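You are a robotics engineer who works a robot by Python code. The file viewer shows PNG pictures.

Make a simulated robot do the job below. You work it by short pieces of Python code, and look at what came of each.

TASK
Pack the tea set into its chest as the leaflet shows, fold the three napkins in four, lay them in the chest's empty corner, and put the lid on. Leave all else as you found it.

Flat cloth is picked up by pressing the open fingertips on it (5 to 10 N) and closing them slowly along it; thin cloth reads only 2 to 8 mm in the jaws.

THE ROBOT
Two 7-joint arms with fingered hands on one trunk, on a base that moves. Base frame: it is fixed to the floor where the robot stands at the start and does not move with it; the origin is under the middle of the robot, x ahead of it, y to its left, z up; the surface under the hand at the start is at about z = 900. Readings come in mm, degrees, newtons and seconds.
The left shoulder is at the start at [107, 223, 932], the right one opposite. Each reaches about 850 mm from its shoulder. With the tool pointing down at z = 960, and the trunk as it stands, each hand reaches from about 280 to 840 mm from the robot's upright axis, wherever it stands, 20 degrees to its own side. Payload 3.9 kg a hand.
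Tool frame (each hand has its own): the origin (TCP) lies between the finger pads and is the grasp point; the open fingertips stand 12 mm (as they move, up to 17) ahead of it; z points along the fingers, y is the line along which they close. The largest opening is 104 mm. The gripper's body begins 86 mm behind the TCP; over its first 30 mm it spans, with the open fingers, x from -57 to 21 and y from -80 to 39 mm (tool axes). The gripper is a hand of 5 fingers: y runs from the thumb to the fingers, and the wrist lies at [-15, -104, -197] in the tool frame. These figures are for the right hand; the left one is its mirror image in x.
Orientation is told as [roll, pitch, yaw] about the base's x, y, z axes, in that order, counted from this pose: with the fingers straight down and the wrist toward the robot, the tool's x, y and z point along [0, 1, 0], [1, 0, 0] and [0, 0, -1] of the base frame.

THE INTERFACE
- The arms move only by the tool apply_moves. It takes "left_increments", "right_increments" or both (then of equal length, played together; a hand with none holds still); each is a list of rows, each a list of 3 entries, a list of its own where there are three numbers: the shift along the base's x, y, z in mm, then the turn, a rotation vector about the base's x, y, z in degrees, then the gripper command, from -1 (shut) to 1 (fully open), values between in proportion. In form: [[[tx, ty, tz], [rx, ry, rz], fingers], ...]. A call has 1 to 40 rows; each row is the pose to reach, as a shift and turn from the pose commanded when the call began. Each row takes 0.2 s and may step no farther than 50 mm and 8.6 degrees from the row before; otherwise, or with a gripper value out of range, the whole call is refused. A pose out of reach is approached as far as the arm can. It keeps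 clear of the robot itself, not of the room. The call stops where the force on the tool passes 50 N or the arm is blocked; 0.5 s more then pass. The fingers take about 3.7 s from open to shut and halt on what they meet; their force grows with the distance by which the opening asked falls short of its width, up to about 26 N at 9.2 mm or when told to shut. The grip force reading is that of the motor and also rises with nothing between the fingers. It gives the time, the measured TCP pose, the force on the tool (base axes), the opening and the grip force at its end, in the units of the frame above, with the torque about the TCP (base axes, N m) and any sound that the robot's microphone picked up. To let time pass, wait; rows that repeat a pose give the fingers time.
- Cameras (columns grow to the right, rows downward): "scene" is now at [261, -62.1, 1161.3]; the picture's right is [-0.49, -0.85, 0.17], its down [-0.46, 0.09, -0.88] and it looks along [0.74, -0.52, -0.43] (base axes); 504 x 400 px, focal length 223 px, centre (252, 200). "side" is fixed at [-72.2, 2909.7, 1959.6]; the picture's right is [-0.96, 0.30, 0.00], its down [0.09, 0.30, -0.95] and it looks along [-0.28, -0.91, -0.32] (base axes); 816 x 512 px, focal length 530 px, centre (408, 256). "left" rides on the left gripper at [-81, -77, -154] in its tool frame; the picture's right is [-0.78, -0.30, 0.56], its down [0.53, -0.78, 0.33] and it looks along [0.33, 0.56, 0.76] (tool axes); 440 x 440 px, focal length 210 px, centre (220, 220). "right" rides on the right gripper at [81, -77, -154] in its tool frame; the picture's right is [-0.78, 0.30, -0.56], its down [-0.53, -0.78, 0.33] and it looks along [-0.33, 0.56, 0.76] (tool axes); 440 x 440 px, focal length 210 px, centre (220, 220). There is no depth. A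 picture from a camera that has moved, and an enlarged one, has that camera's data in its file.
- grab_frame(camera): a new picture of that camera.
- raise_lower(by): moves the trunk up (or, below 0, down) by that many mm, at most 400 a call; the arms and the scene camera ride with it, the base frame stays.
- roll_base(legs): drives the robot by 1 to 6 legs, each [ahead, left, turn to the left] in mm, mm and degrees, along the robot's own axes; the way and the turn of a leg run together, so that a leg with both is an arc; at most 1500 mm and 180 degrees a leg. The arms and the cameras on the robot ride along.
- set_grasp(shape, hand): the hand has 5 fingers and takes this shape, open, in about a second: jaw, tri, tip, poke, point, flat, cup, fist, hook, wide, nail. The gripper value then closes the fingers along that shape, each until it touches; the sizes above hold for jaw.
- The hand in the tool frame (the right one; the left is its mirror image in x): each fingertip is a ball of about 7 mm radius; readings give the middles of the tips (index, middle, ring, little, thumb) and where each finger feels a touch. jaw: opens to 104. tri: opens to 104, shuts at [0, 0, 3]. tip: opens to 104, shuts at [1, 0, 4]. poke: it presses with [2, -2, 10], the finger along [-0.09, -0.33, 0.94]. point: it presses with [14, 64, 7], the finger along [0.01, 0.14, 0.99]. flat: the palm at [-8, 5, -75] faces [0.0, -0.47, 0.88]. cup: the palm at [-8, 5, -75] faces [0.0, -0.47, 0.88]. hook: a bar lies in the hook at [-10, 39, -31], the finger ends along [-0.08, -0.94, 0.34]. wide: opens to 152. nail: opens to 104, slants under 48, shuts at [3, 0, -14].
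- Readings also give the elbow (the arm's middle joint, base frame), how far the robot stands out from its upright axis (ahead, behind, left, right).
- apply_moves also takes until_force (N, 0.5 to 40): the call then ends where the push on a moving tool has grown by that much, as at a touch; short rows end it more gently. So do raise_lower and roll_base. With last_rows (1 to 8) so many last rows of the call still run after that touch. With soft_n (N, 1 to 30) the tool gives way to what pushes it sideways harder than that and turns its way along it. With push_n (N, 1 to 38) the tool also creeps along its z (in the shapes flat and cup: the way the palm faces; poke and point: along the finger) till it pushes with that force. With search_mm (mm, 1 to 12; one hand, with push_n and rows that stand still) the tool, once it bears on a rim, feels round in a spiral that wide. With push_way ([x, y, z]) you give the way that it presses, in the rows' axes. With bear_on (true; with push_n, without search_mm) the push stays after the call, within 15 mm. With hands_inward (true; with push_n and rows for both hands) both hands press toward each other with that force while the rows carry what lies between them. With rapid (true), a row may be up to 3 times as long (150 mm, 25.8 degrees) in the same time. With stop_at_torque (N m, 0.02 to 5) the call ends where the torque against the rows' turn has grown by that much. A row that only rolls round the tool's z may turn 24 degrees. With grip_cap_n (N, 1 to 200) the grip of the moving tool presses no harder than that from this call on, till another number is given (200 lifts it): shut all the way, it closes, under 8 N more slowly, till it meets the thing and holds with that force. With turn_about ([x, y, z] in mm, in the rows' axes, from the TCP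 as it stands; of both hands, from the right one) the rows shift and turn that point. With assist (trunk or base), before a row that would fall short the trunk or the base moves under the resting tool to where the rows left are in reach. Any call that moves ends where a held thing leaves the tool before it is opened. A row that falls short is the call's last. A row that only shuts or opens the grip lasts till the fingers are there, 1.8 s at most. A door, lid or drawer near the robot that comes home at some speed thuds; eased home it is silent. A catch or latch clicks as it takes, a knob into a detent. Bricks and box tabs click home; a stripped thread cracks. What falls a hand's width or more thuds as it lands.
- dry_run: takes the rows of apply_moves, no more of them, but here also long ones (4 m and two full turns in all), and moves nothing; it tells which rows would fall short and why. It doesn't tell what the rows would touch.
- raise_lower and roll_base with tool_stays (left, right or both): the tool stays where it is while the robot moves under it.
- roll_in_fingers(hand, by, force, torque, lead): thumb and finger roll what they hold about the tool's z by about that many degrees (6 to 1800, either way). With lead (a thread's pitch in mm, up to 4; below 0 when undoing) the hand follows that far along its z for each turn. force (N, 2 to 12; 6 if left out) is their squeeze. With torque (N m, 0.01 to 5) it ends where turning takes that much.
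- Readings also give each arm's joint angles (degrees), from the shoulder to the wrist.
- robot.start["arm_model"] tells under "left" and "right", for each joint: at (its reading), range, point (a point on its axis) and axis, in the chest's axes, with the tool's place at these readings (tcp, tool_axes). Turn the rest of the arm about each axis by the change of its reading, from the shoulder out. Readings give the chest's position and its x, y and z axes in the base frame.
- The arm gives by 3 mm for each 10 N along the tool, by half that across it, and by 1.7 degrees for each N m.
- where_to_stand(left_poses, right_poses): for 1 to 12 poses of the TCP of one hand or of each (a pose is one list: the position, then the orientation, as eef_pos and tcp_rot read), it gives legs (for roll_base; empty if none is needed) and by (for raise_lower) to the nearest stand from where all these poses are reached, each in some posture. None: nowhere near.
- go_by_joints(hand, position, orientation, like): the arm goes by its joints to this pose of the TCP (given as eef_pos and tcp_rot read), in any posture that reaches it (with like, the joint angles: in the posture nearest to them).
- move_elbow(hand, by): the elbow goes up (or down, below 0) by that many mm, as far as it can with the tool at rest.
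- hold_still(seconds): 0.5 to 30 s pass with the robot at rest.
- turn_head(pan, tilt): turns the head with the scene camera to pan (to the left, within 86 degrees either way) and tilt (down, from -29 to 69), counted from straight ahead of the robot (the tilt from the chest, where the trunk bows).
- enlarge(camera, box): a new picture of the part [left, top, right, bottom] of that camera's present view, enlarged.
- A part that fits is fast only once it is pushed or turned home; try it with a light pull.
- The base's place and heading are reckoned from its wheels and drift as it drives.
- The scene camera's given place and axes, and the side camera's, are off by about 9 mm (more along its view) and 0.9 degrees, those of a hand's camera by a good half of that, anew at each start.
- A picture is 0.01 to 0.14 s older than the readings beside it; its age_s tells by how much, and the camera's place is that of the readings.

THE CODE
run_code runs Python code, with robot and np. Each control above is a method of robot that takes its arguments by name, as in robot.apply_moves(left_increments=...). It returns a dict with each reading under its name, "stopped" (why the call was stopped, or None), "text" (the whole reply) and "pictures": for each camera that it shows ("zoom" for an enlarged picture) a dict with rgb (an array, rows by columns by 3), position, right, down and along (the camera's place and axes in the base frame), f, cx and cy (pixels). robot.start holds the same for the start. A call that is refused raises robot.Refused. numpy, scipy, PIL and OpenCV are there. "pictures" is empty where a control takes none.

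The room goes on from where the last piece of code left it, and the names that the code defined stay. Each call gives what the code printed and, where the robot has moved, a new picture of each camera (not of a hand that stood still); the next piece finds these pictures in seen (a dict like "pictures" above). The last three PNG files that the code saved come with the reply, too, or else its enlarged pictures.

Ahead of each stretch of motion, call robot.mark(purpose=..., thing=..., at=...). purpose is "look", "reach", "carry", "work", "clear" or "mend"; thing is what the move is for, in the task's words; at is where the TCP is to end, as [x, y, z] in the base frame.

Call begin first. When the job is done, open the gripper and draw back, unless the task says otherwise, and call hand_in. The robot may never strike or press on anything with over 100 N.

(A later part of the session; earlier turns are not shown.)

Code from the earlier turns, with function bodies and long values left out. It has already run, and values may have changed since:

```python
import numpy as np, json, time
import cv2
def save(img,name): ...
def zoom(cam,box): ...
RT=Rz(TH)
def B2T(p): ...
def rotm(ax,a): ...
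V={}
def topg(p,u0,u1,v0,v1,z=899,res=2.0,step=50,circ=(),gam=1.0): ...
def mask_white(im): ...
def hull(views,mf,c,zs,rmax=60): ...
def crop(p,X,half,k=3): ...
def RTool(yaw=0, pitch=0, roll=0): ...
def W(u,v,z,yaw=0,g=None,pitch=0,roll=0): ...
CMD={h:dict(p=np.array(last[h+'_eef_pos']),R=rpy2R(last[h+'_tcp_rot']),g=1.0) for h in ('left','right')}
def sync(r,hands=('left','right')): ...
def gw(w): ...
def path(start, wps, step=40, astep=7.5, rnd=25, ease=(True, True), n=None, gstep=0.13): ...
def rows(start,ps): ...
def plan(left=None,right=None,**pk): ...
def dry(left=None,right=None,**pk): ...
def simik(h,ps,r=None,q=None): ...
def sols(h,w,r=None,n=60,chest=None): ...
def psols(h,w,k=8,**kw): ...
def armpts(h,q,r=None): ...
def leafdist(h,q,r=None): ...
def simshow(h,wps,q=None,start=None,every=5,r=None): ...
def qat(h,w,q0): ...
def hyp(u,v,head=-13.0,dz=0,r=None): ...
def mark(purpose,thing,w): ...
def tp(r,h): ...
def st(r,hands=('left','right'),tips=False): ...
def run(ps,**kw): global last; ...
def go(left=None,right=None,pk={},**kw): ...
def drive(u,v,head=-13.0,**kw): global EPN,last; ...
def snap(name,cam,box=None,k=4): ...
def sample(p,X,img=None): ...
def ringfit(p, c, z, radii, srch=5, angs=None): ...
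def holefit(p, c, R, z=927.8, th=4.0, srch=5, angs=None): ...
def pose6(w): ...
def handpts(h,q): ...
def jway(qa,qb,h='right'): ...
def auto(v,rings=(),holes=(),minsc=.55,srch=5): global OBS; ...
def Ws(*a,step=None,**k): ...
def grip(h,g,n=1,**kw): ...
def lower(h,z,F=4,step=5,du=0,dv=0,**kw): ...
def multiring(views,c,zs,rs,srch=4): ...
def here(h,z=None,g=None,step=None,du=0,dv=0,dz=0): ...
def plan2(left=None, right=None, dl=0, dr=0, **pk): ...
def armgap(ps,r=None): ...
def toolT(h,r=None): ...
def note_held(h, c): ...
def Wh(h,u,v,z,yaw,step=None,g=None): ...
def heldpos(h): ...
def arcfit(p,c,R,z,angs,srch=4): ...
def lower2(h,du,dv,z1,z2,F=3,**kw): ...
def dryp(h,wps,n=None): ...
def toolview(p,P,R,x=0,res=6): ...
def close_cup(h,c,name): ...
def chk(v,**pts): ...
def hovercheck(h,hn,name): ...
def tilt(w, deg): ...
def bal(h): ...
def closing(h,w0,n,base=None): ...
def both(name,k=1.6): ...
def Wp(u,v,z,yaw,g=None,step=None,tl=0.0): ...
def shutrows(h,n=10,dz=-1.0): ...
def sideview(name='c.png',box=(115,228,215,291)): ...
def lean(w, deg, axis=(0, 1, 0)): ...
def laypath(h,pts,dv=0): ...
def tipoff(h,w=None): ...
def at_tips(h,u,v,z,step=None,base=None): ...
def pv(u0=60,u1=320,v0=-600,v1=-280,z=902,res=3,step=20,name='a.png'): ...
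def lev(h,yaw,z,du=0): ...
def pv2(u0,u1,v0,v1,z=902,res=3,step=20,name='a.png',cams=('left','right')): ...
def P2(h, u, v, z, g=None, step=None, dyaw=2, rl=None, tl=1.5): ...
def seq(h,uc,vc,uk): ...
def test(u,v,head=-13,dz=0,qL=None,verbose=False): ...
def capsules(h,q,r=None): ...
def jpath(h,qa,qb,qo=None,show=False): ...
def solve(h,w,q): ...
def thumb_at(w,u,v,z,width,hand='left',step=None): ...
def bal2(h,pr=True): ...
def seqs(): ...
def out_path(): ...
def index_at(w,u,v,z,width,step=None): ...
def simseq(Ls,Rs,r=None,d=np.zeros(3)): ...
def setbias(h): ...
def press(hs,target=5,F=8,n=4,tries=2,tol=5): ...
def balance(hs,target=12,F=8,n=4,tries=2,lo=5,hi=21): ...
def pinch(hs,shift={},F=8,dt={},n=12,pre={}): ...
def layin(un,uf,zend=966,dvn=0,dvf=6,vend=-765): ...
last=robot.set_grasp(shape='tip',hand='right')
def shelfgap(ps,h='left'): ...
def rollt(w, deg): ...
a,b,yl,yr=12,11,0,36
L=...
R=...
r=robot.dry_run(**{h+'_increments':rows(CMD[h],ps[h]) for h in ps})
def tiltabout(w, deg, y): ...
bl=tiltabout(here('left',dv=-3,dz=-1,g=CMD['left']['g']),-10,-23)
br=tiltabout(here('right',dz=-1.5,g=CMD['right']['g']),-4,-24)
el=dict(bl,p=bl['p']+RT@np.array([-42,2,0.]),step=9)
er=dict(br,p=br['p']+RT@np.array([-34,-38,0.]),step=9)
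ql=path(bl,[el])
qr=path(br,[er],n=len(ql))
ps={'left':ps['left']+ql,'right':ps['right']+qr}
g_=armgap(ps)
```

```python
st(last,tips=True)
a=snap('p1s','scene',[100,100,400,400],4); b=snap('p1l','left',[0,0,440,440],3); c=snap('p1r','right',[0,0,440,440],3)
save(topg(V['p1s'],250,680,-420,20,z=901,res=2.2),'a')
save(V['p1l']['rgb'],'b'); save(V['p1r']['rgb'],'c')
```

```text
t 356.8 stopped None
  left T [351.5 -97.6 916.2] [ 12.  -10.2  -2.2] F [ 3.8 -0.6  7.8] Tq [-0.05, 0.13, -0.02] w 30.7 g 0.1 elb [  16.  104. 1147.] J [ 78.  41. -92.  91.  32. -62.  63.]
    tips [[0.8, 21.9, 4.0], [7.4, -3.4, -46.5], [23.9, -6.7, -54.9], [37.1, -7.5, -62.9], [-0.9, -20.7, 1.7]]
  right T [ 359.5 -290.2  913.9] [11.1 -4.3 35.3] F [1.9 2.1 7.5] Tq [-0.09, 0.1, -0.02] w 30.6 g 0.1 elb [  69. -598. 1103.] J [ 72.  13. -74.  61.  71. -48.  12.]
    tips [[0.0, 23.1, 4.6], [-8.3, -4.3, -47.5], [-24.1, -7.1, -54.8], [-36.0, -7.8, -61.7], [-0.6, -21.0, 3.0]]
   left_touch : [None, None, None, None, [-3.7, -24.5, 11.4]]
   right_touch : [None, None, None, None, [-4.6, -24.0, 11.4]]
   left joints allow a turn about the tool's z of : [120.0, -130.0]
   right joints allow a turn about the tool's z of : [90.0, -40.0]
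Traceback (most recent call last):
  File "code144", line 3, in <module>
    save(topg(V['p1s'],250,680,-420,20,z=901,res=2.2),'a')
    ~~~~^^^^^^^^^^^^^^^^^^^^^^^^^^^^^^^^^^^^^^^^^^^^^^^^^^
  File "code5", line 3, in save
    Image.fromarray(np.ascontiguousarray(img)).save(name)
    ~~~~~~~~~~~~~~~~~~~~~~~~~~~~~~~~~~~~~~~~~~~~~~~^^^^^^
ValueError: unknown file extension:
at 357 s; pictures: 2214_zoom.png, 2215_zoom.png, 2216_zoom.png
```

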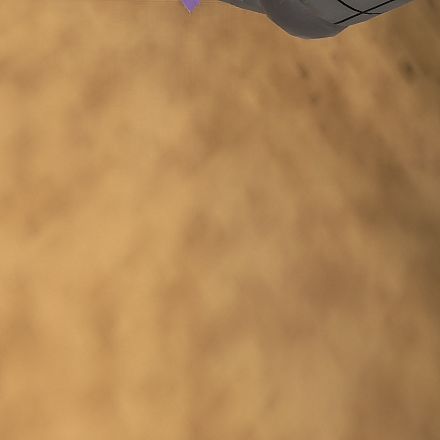

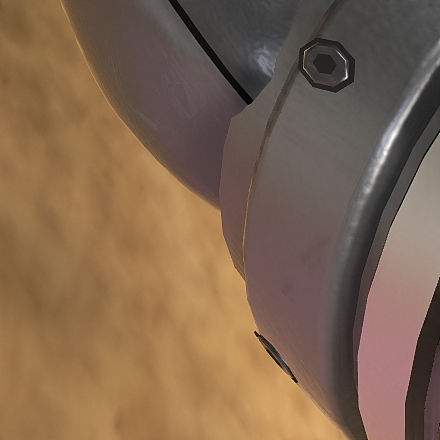

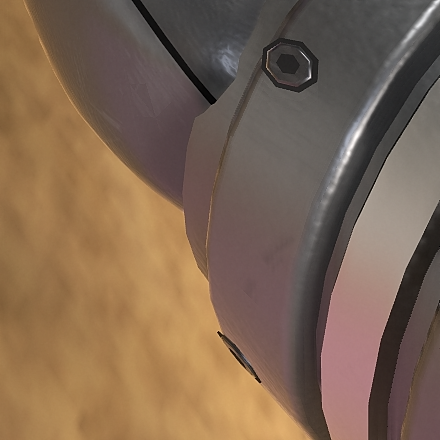

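```python
save(topg(V['p1s'],250,680,-420,20,z=901,res=2.2),'a.png')
save(V['p1l']['rgb'],'b.png'); save(V['p1r']['rgb'],'c.png')
```

```text
at 357 s; pictures: a.png, b.png, c.png
```

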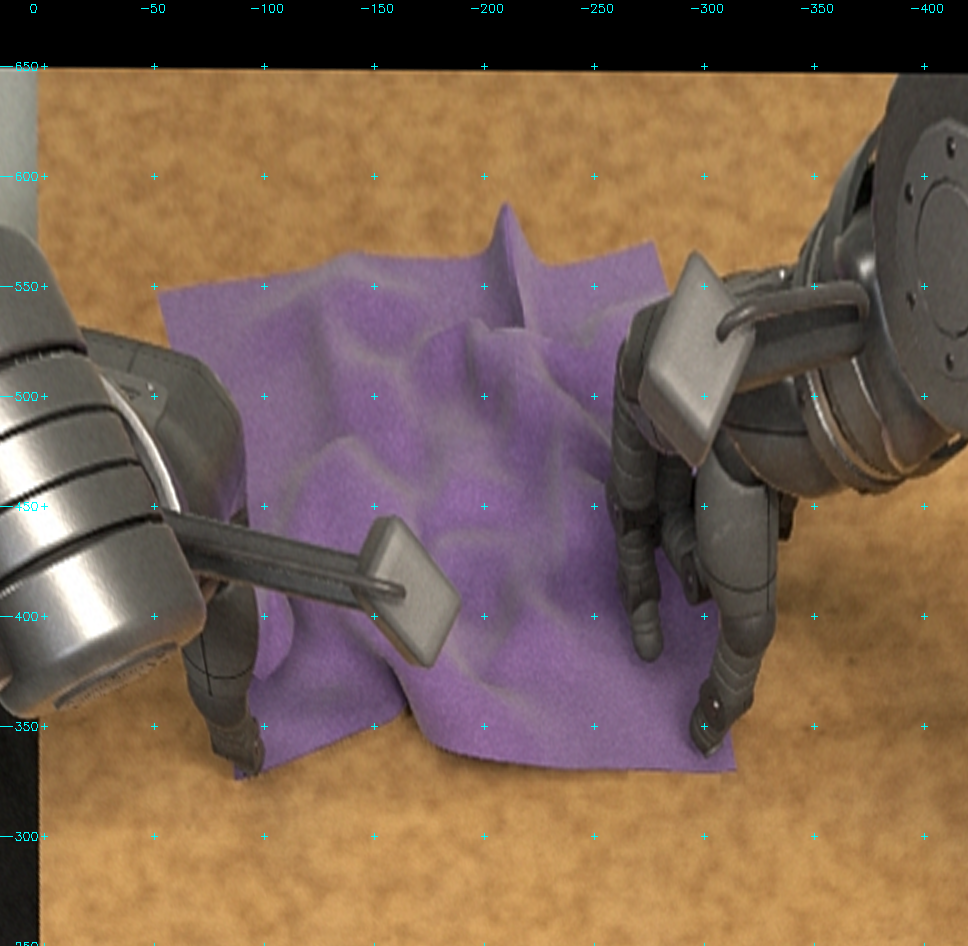

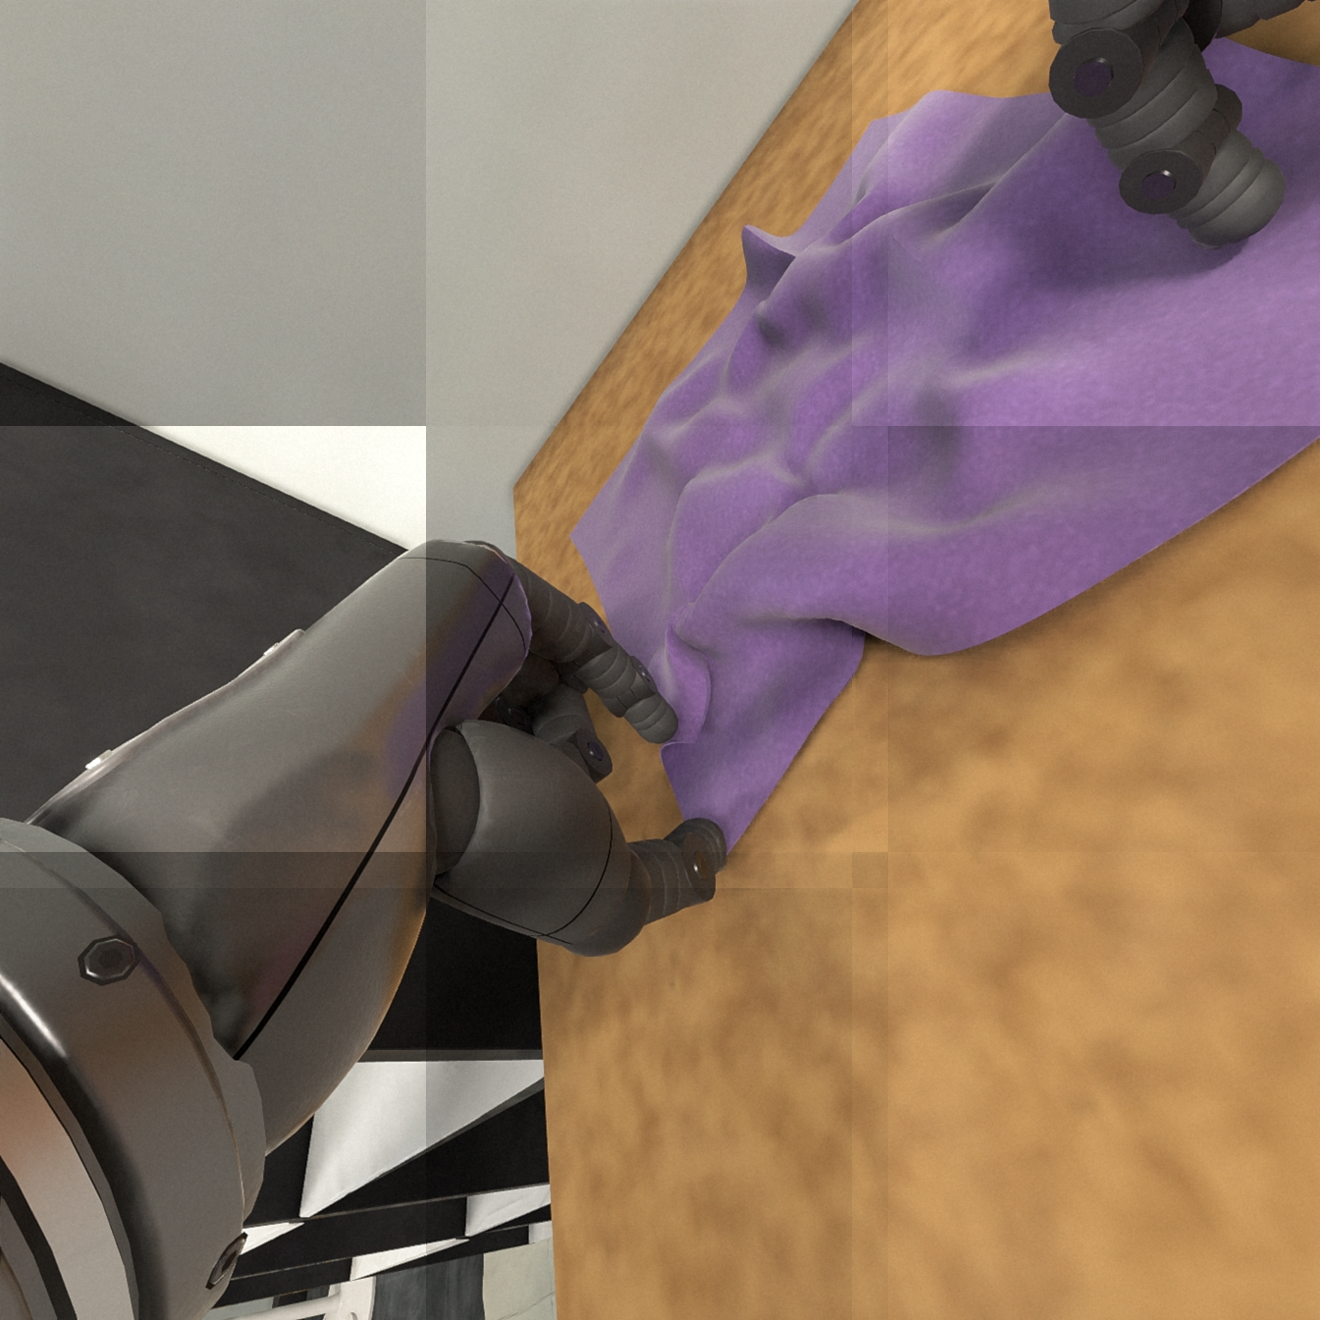

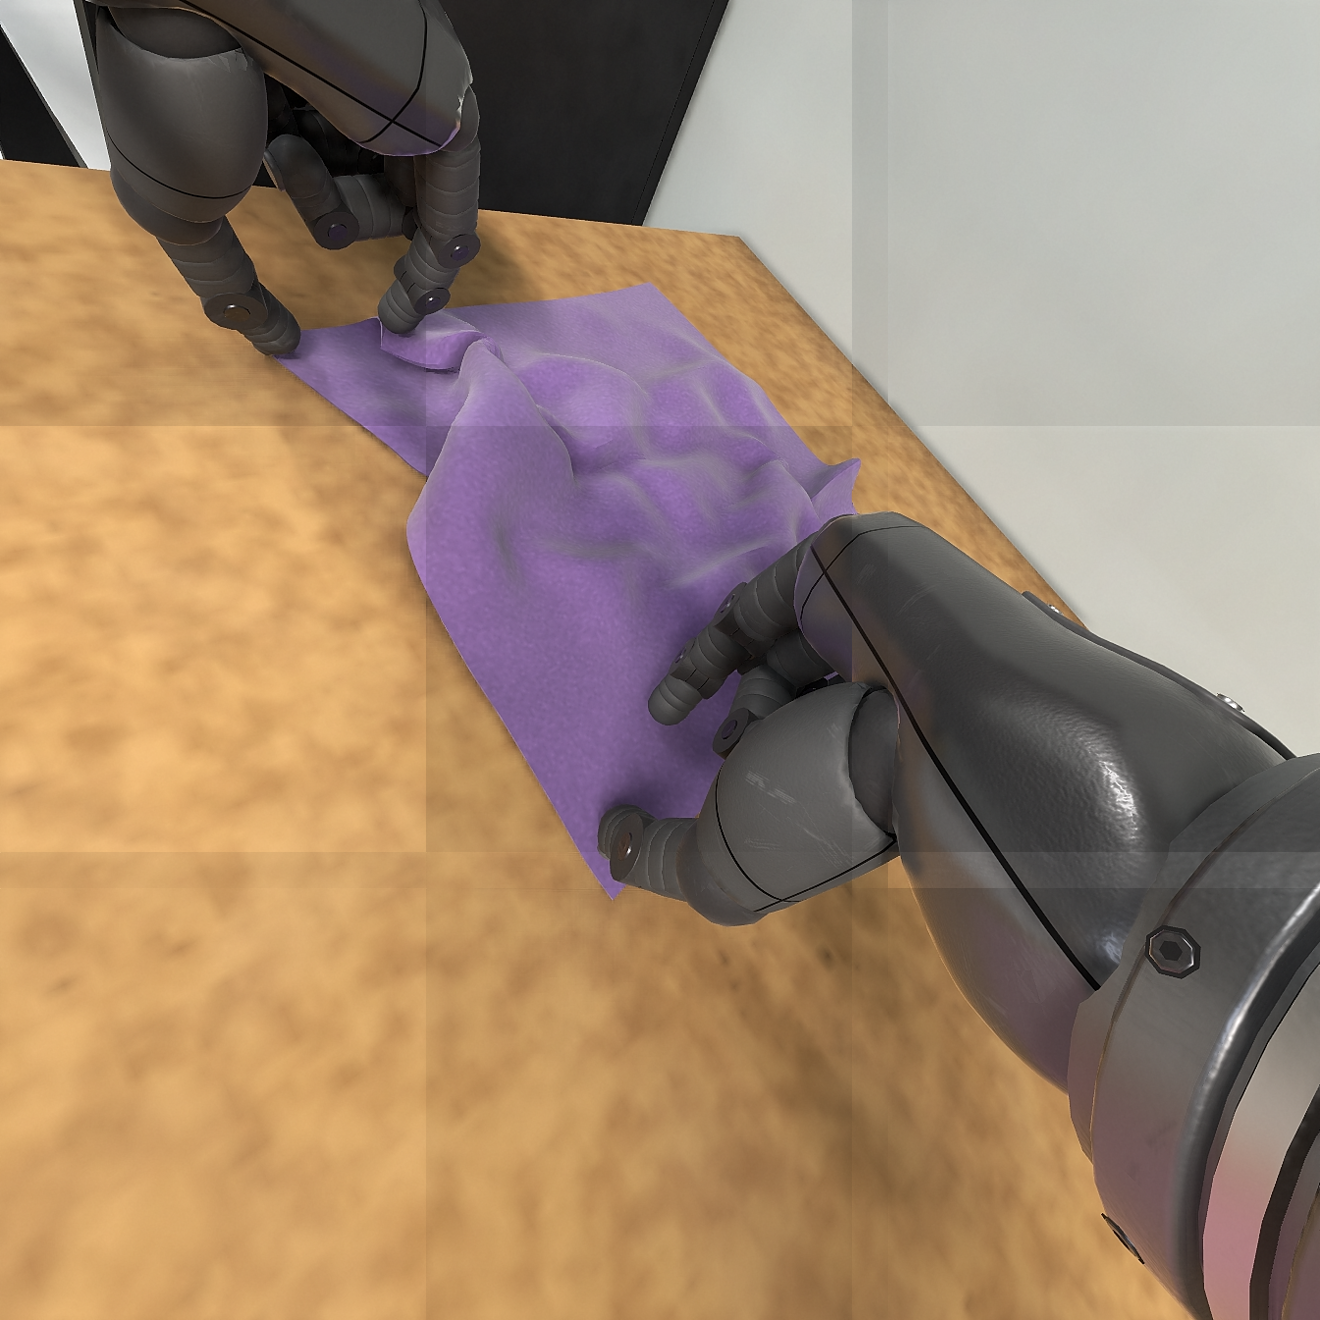

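```python
save(np.hstack([topg(V[k],300,430,-190,-60,z=902,res=3.5,step=20) for k in ('p1l','p1r','p1s')]),'a.png')
for yaw in (-2,-15,-25,-35):
  for rl in (6,12):
    w=thumb_at(tilt(rollt(W(0,0,0,yaw),rl),0.3),337,-100,911.5,34,'left')
    ps=plan(left=[w]); o=simik('left',ps['left'])
    print(yaw,rl,B2T(w['p']).round(1),'idx',B2T(w['p']+w['R']@[0,24.5,4]).round(1),shelfgap(ps['left']),np.round(o[-1][0]),round(o[-1][1],1))
```

```text
-2 6 [ 362.5 -102.2  914.2] idx [ 386.9 -102.6  910.1] 25 [ 81.  38. -91.  81.  51. -60.  51.] 0.0
-2 12 [ 362.4 -102.5  914.1] idx [ 386.9 -102.5  910.1] 39 [ 81.  35. -92.  81.  47. -65.  51.] 0.0
-15 6 [ 361.3 -107.9  914.2] idx [ 385.1 -113.8  910.1] 16 [ 82.  39. -92.  80.  58. -52.  36.] 0.0
-15 12 [ 361.2 -108.1  914.1] idx [ 385.1 -113.6  910.1] 33 [ 82.  38. -94.  82.  52. -56.  39.] 0.0
-25 6 [ 359.6 -112.   914.2] idx [ 381.9 -121.9  910.1] 11 [ 83.  40. -94.  79.  67. -47.  22.] 0.0
-25 12 [ 359.5 -112.2  914.1] idx [ 382.  -121.8  910.1] 27 [ 83.  39. -95.  82.  58. -49.  27.] 0.0
-35 6 [ 357.2 -115.7  914.2] idx [ 377.5 -129.4  910.1] 9 [ 84.  41. -95.  77.  77. -43.   5.] 0.0
-35 12 [ 357.  -115.9  914.1] idx [ 377.5 -129.3  910.1] 23 [ 85.  41. -97.  81.  67. -44.  13.] 0.0
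at 357 s; pictures: a.png
```

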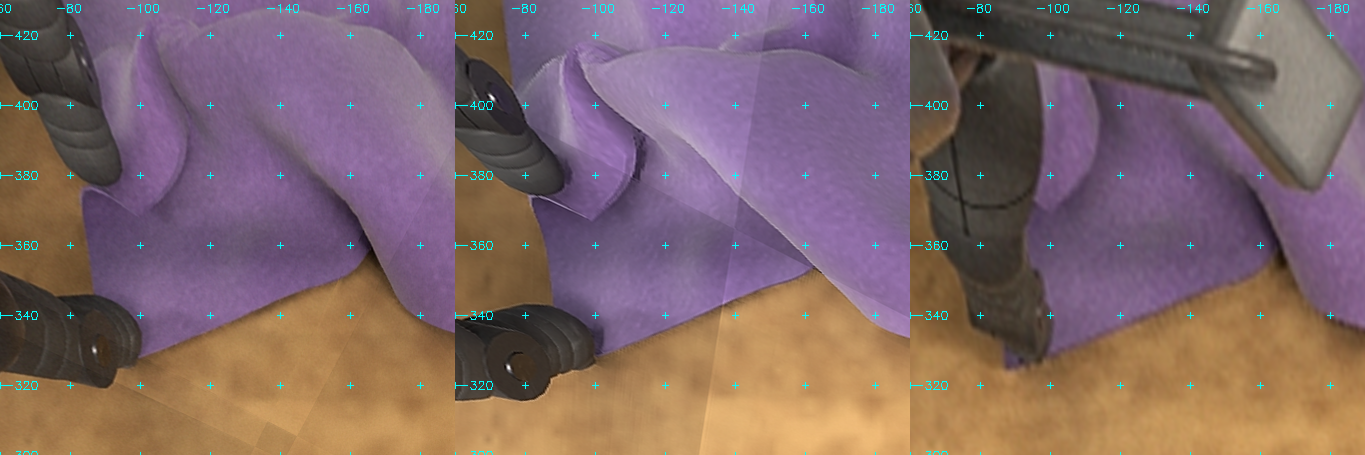

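```python
pR,RR=toolT('right'); thR=pR+RR@np.array([-0.6,-21,3]); print(thR)
wl=thumb_at(tilt(rollt(W(0,0,0,-33),14),0.6),334.5,-98,914.2,34,'left',step=6)
wr=thumb_at(tilt(rollt(W(0,0,0,35),6),0.5),thR[0]-0.5,thR[1]-1,914.0,36,'right',step=6)
print(B2T(wl['p']),B2T(wr['p']),B2T(wl['p']+wl['R']@[0,24.5,4]))
ml=dict(thumb_at(tilt(rollt(W(0,0,0,-18),13),-6),332,-96,920,33,'left',step=5))
ml2=dict(thumb_at(tilt(rollt(W(0,0,0,-33),14),-2),334.5,-98,919,34,'left',step=5))
mr=thumb_at(tilt(rollt(W(0,0,0,35),8),-2),thR[0]-0.5,thR[1]-0.5,915.0,34,'right',step=6)
ps=plan([here('left',dz=6,step=5),ml,ml2,wl],[here('right',dz=3.5,step=5),mr,wr]); print(len(ps['left']),shelfgap(ps['left'])); armgap(ps)
```

```text
[ 646.8 -271.5  909.3]
[ 355.  -113.3  916.6] [ 667.7 -256.7  916.9] [ 376.1 -125.7  912.5]
54 22
arm gap 50 {'left': 'err 0.4 leaf 1061', 'right': 'err 242.4 leaf 661'}
at 357 s; pictures: none, as the robot has not moved
```

```python
thR=B2T(CMD['right']['p']+CMD['right']['R']@np.array([-0.6,-21,3])); print(thR)
wr=thumb_at(tilt(rollt(W(0,0,0,35),6),0.5),thR[0]-0.5,thR[1]-1,914.0,36,'right',step=6)
mr=thumb_at(tilt(rollt(W(0,0,0,35),8),-2),thR[0]-0.5,thR[1]-0.5,915.5,34,'right',step=6)
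print(B2T(wr['p']))
ps=plan([here('left',dz=6,step=5),ml,ml2,wl],[here('right',dz=3.5,step=5),mr,wr]); print(len(ps['left']),shelfgap(ps['left'])); armgap(ps)
for p in ps['left']: print(B2T(p['p']+p['R']@[0,-24,3]).round(1),B2T(p['p']+p['R']@[0,23,4]).round(1))
```

```text
[ 342.6 -302.1  909.3]
[ 363.4 -287.4  916.9]
8 23
arm gap 60 {'left': 'err 0.2 leaf 1061', 'right': 'err 0.2 leaf 661'}
[328.4 -96.1 911.3] [374.8 -97.8 918.6]
[328.8 -96.3 914.7] [375.2 -99.6 921.6]
[330.1 -96.6 917.2] [ 376.  -104.6  923. ]
[331.8 -97.1 918.9] [ 376.6 -110.7  923.2]
[333.3 -98.  919.4] [ 376.2 -116.9  922.2]
[334.5 -99.  918.5] [ 375.3 -122.4  919.7]
[335.1 -99.6 916. ] [ 374.8 -124.8  915.6]
[335.2 -99.6 913.9] [ 374.8 -124.9  912.5]
at 357 s; pictures: none, as the robot has not moved
```

```python
mark('reach','purple napkin',wl); run(ps); st(last,tips=True)
for h in ('left','right'): setbias(h)
pv2(300,430,-190,-60,z=902,res=3.5,step=20,name='a.png',cams=('left','right'))
both('b.png')
```

```text
!! ended off the aim None {'left': array([-2.1,  0.9, -4.2]), 'right': array([-0.8, -1.8, -4.3])}
t 359.0 stopped None
  left T [ 352.9 -112.4  912.4] [ 14.2   0.5 -32.6] F [0.1 0.9 2.1] Tq [-0.1, 0.0, -0.02] w 36.2 g 0.0 elb [  21.  103. 1174.] J [ 85.  41. -98.  83.  62. -45.  18.]
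    tips [[-0.4, 23.1, 2.5], [9.2, -4.1, -47.0], [23.9, -6.7, -54.9], [36.3, -8.4, -61.9], [1.0, -24.9, 1.5]]
  right T [ 362.6 -289.1  912.6] [ 6.   0.9 34.9] F [-0.6  0.1  2.2] Tq [0.01, -0.11, -0.01] w 35.1 g 0.0 elb [  77. -574. 1117.] J [ 75.   9. -77.  56.  69. -53.  13.]
    tips [[-0.2, 24.0, 4.4], [-8.3, -4.3, -47.5], [-24.1, -7.1, -54.8], [-36.0, -7.8, -61.7], [0.1, -25.7, 2.9]]
   left_touch : [[-3.0, 24.1, 11.7], None, None, None, None]
   left joints allow a turn about the tool's z of : [80.0, -140.0]
   right joints allow a turn about the tool's z of : [80.0, -40.0]
at 359 s; pictures: scene, right, left, side, a.png, b.png
```

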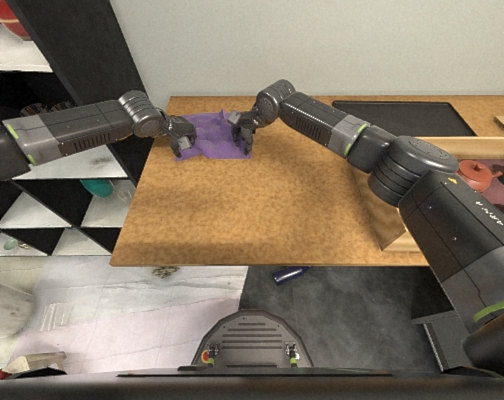

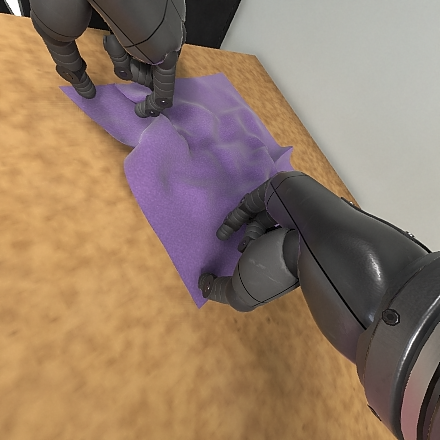

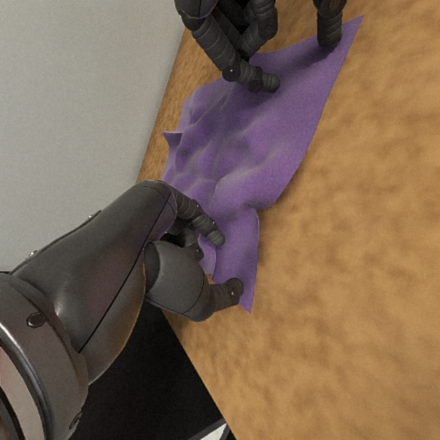

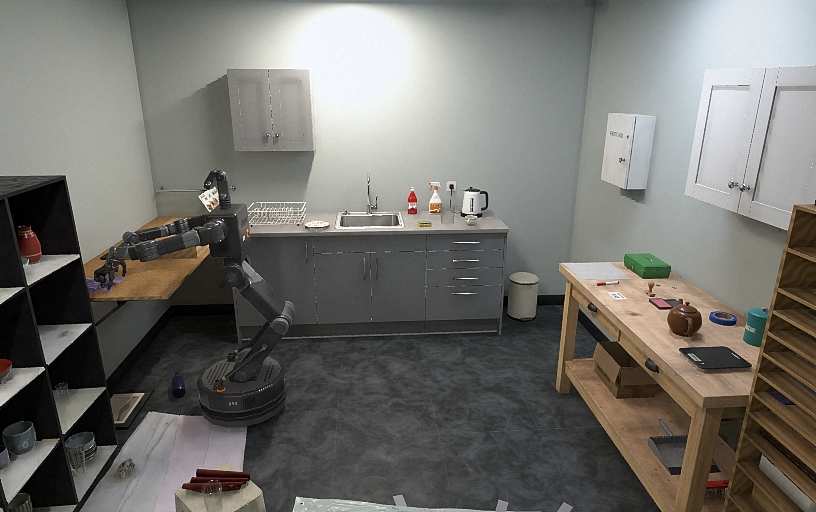

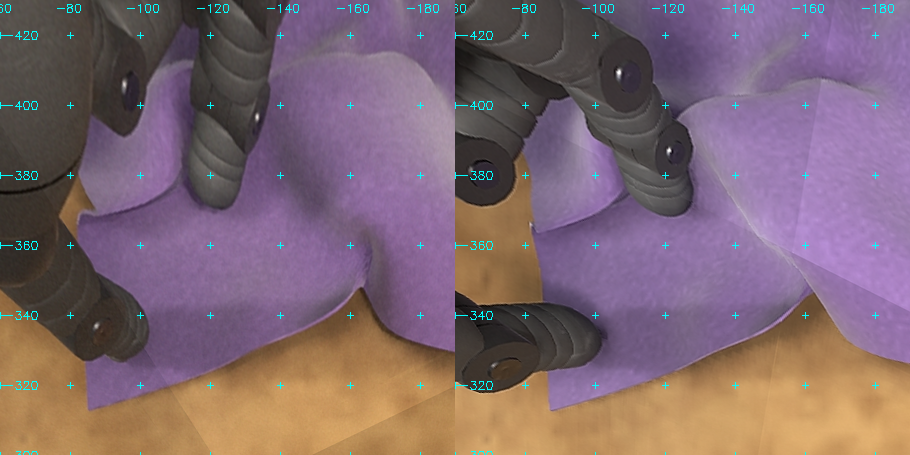

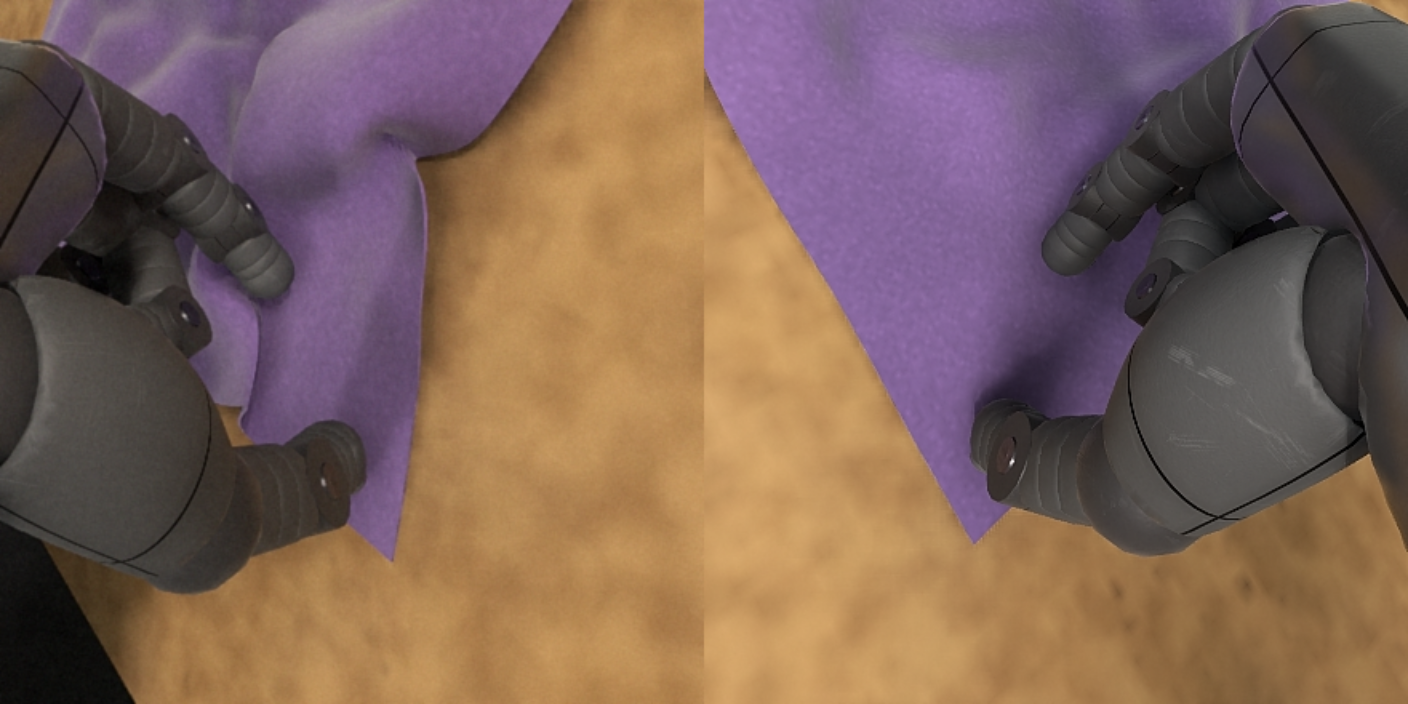

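```python
mark('work','purple napkin',CMD['left'])
run({h:[dict(CMD[h])]*4 for h in ('left','right')},push_n=8); st(last,tips=True)
for h in ('left','right'): bal2(h)
```

```text
t 360.5 stopped None
  left T [ 353.2 -113.6  912.7] [ 14.2   0.3 -32.6] F [-2.3  0.7  9.4] Tq [-0.01, 0.08, 0.05] w 31.6 g 0.0 elb [  22.  103. 1172.] J [ 84.  41. -98.  82.  62. -45.  18.]
    tips [[0.5, 22.7, 4.0], [9.2, -4.1, -47.0], [23.9, -6.7, -54.9], [36.3, -8.4, -61.9], [1.0, -24.9, 1.5]]
  right T [ 360.8 -290.1  910.6] [ 6.   0.9 34.9] F [-2.3 -1.3  7.3] Tq [-0.12, 0.15, 0.0] w 31.4 g 3.4 elb [  76. -574. 1116.] J [ 74.   9. -77.  56.  69. -53.  13.]
    tips [[0.6, 15.0, 1.3], [-8.7, -4.3, -50.4], [-24.9, -7.2, -58.6], [-36.0, -7.3, -64.8], [0.9, -18.3, 1.4]]
   left_mean force : [-1.46, 0.72, 6.3]
   left_touch : [[-2.7, 24.8, 12.1], None, None, None, [-4.0, -27.4, 12.1]]
   right_mean force : [-0.92, -0.06, 5.89]
   left joints allow a turn about the tool's z of : [80.0, -140.0]
   right joints allow a turn about the tool's z of : [80.0, -40.0]
left push 7.4 cop y -15 x 0 Fy -1.9
right push 5.1 cop y -52 x -5 Fy -2.2
at 360 s; pictures: scene, right, left, side
```

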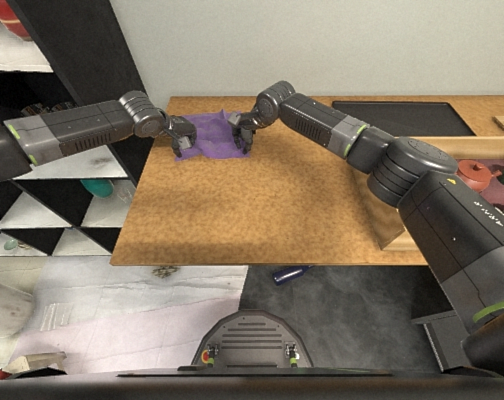

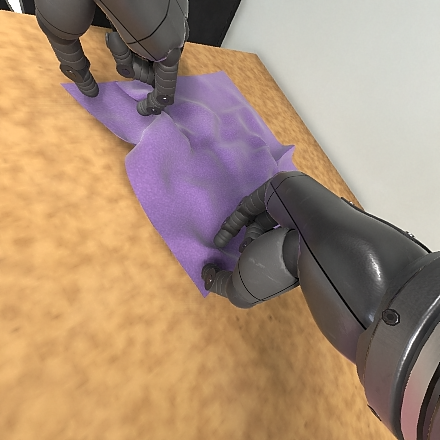

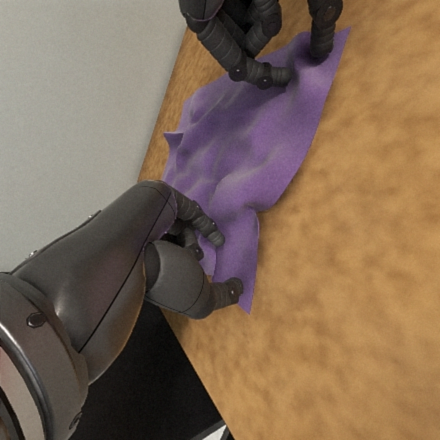

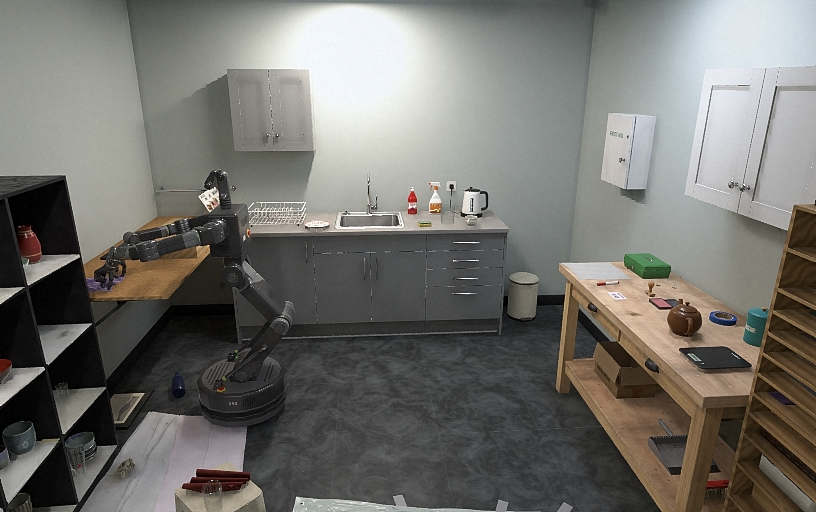

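```python
both('b.png'); print(CMD['right']['g'],gw(36),CMD['left']['g'],gw(34)); print(last['text'][:1500])
pv2(300,430,-340,-230,z=902,res=3.5,step=20,name='a.png',cams=('left','right'))
```

```text
-0.3076923076923077 -0.3076923076923077 -0.34615384615384615 -0.34615384615384615
time: 360.5
left_eef_pos: [699.6, -90.1, 912.7]
left_tcp_rot: [14.2, 0.3, -45.6]
left_ft_force: [-2.1, 1.2, 9.4]
left_mean force: [-1.46, 0.72, 6.3]
left_ft_torque: [-0.01, 0.08, 0.05]
left_width: 31.6
left_grip_force: 0.0
left_shape: tip
left_fingertips: [[0.5, 22.7, 4.0], [9.2, -4.1, -47.0], [23.9, -6.7, -54.9], [36.3, -8.4, -61.9], [1.0, -24.9, 1.5]]
left_touch: [[-2.7, 24.8, 12.1], -, -, -, [-4.0, -27.4, 12.1]]
left_joint angles: [84.4, 40.6, -97.7, 82.4, 61.9, -44.6, 17.7]
left_elbow: [426.0, 195.0, 1172.0]
right_eef_pos: [667.3, -263.8, 910.6]
right_tcp_rot: [6.0, 0.9, 21.9]
right_ft_force: [-2.5, -0.8, 7.3]
right_mean force: [-0.92, -0.06, 5.89]
right_ft_torque: [-0.12, 0.15, 0.0]
right_width: 31.4
right_grip_force: 3.4
right_shape: tip
right_fingertips: [[0.6, 15.0, 1.3], [-8.7, -4.3, -50.4], [-24.9, -7.2, -58.6], [-36.0, -7.3, -64.8], [0.9, -18.3, 1.4]]
right_joint angles: [74.3, 9.0, -76.8, 55.9, 68.8, -53.0, 12.9]
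right_elbow: [326.0, -476.0, 1116.0]
left joints allow a turn about the tool's z of: [80.0, -140.0]
right joints allow a turn about the tool's z of: [80.0, -40.0]
trunk travel left (down, up): [-321.0, 70.0]
robot x, y, heading: [63.3, -152.4, -12.9]
stands out: [670.0, 360.0, 490.0, 340.0]
chest position: [32.4, -151.5, 1206.6]
chest axes: [[0.9742, -0.2251, -0.0149], [0.2252, 0.9743, 0.0038], [0.0137, -0.0071, 0.9999]]
head pan, tilt: [-0.1, 54.0]
at 361 s; pictures: b.png, a.png
```

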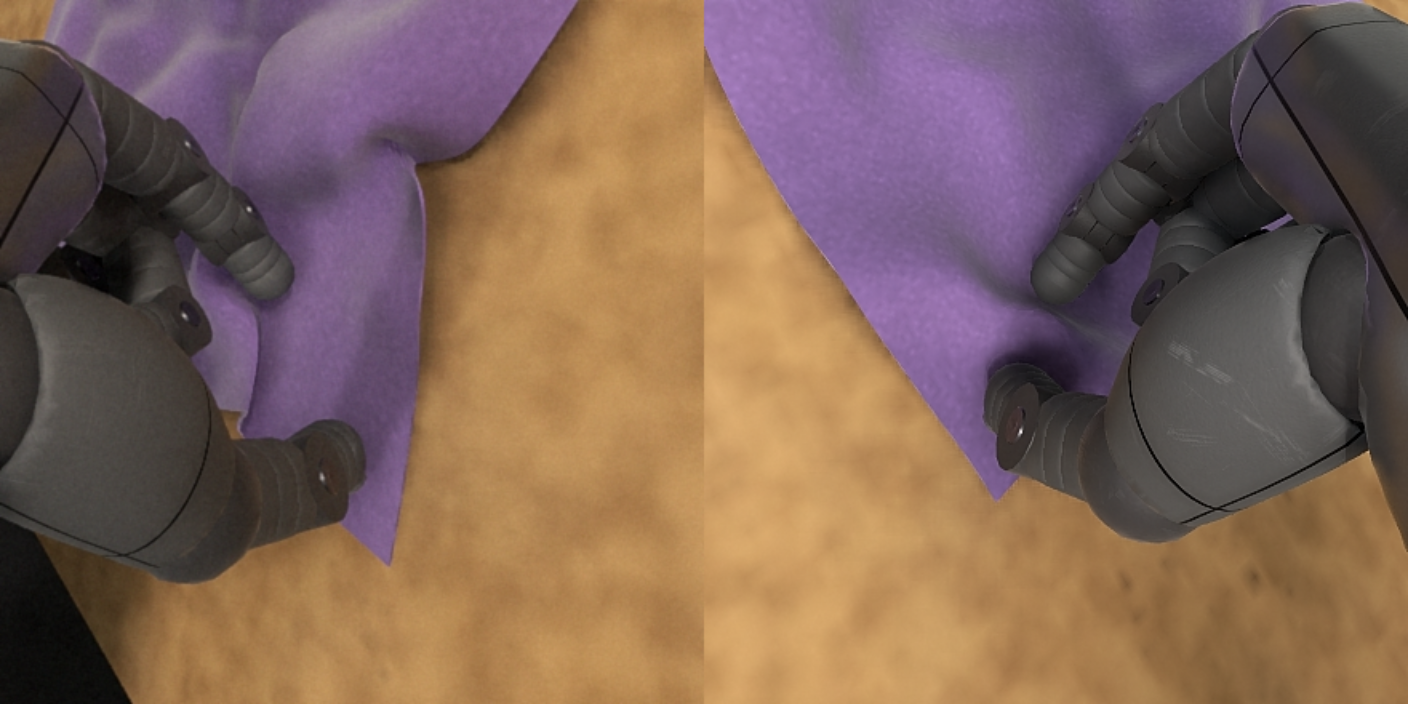

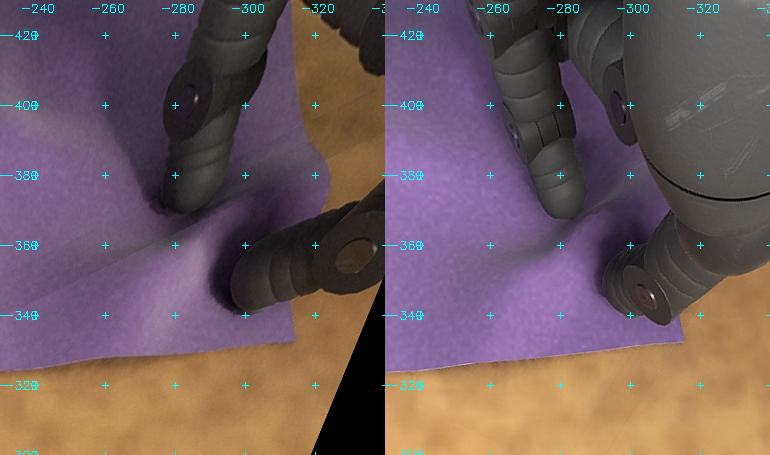

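```python
pinch(['left','right'],shift={'left':7,'right':3},dt={'left':1.0,'right':0.6},pre={'left':0.55,'right':0.0},F=8)
both('b.png')
```

```text
t 363.9 stopped None
  left T [ 348.5 -111.3  912.6] [ 14.3   1.5 -32.6] F [ 0.9 -3.   7.2] Tq [-0.14, 0.0, -0.03] w 0.0 g 7.1 elb [  21.  104. 1174.] J [ 85.  41. -98.  83.  62. -46.  18.]
    tips [[-3.0, 4.4, 3.4], [8.6, -4.1, -55.9], [24.2, -8.3, -62.7], [35.9, -7.3, -69.3], [1.2, -5.1, 3.6]]
  right T [ 360.4 -290.8  910.2] [ 5.8  1.3 34.9] F [ 0.7 -0.4  7.1] Tq [-0.04, -0.01, -0.01] w 13.2 g 7.0 elb [  76. -575. 1116.] J [ 74.   9. -77.  56.  69. -54.  13.]
    tips [[1.9, 6.3, 2.3], [-8.3, -2.4, -59.0], [-24.8, -4.8, -64.7], [-37.3, -5.8, -69.7], [1.0, -7.7, 1.6]]
   left joints allow a turn about the tool's z of : [80.0, -140.0]
   right joints allow a turn about the tool's z of : [80.0, -40.0]
at 364 s; pictures: scene, right, left, side, b.png
```

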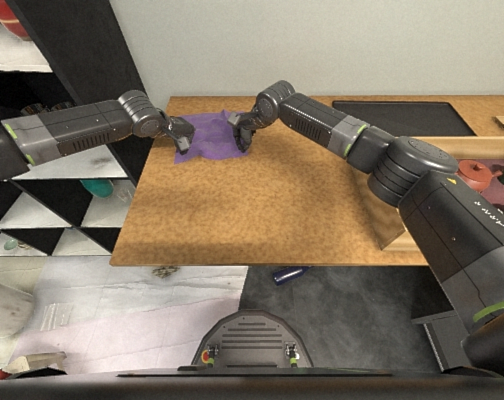

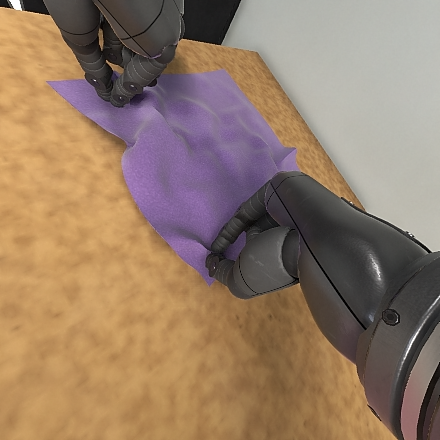

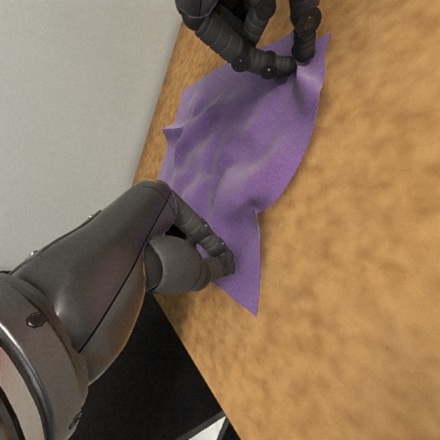

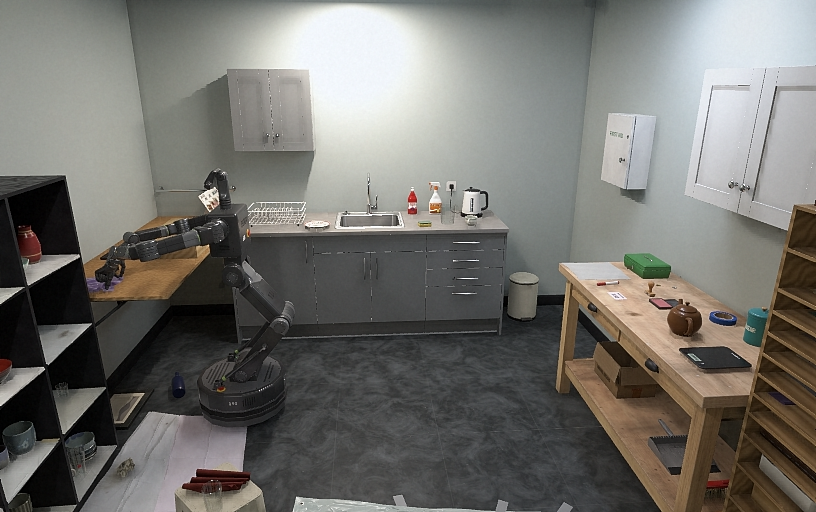

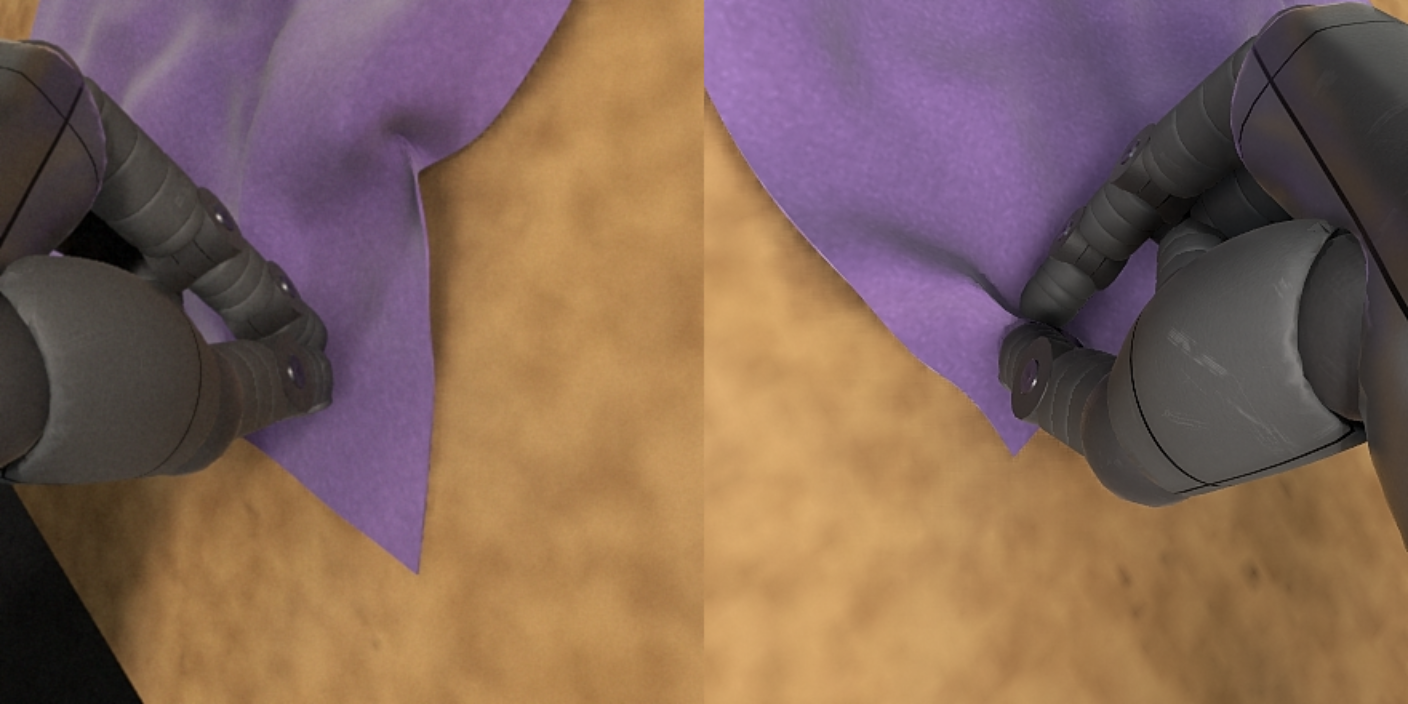

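```python
pv2(270,420,-190,-50,z=902,res=3.2,step=20,name='a.png',cams=('left','right','scene'))
for yaw in (-25,-33,-40):
  for rl in (4,8,11):
    w=thumb_at(tilt(rollt(W(0,0,0,yaw),rl),0.3),315,-102,911.5,34,'left')
    ps=plan(left=[w]); o=simik('left',ps['left'])
    print(yaw,rl,B2T(w['p']).round(1),'idx',B2T(w['p']+w['R']@[0,24.5,4]).round(1),shelfgap(ps['left']),np.round(o[-1][0]),round(o[-1][1],1))
```

```text
-25 4 [ 337.6 -113.9  914.3] idx [ 359.9 -124.   910.2] 8 [ 83.  43. -95.  85.  67. -46.  25.] 0.0
-25 8 [ 337.5 -114.   914.2] idx [ 360.  -123.9  910.1] 19 [ 84.  43. -96.  86.  61. -48.  28.] 0.0
-25 11 [ 337.5 -114.2  914.1] idx [ 360.  -123.8  910.1] 27 [ 84.  42. -97.  88.  57. -50.  31.] 0.0
-33 4 [ 335.7 -116.9  914.3] idx [ 356.4 -130.   910.2] 7 [ 83.  44. -95.  83.  75. -43.  11.] 0.1
-33 8 [ 335.6 -117.1  914.2] idx [ 356.5 -129.9  910.1] 16 [ 84.  43. -96.  85.  68. -44.  16.] 0.0
-33 11 [ 335.6 -117.2  914.1] idx [ 356.5 -129.9  910.1] 24 [ 84.  43. -97.  87.  63. -45.  19.] 0.0
-40 4 [ 333.8 -119.3  914.3] idx [ 352.7 -134.8  910.2] 7 [ 83.  44. -94.  81.  83. -43.  -1.] 0.1
-40 8 [ 333.7 -119.5  914.2] idx [ 352.8 -134.8  910.1] 16 [ 84.  44. -96.  84.  75. -42.   4.] 0.1
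-40 11 [ 333.6 -119.6  914.1] idx [ 352.8 -134.7  910.1] 22 [ 84.  44. -97.  86.  70. -42.   8.] 0.1
at 364 s; pictures: a.png
```

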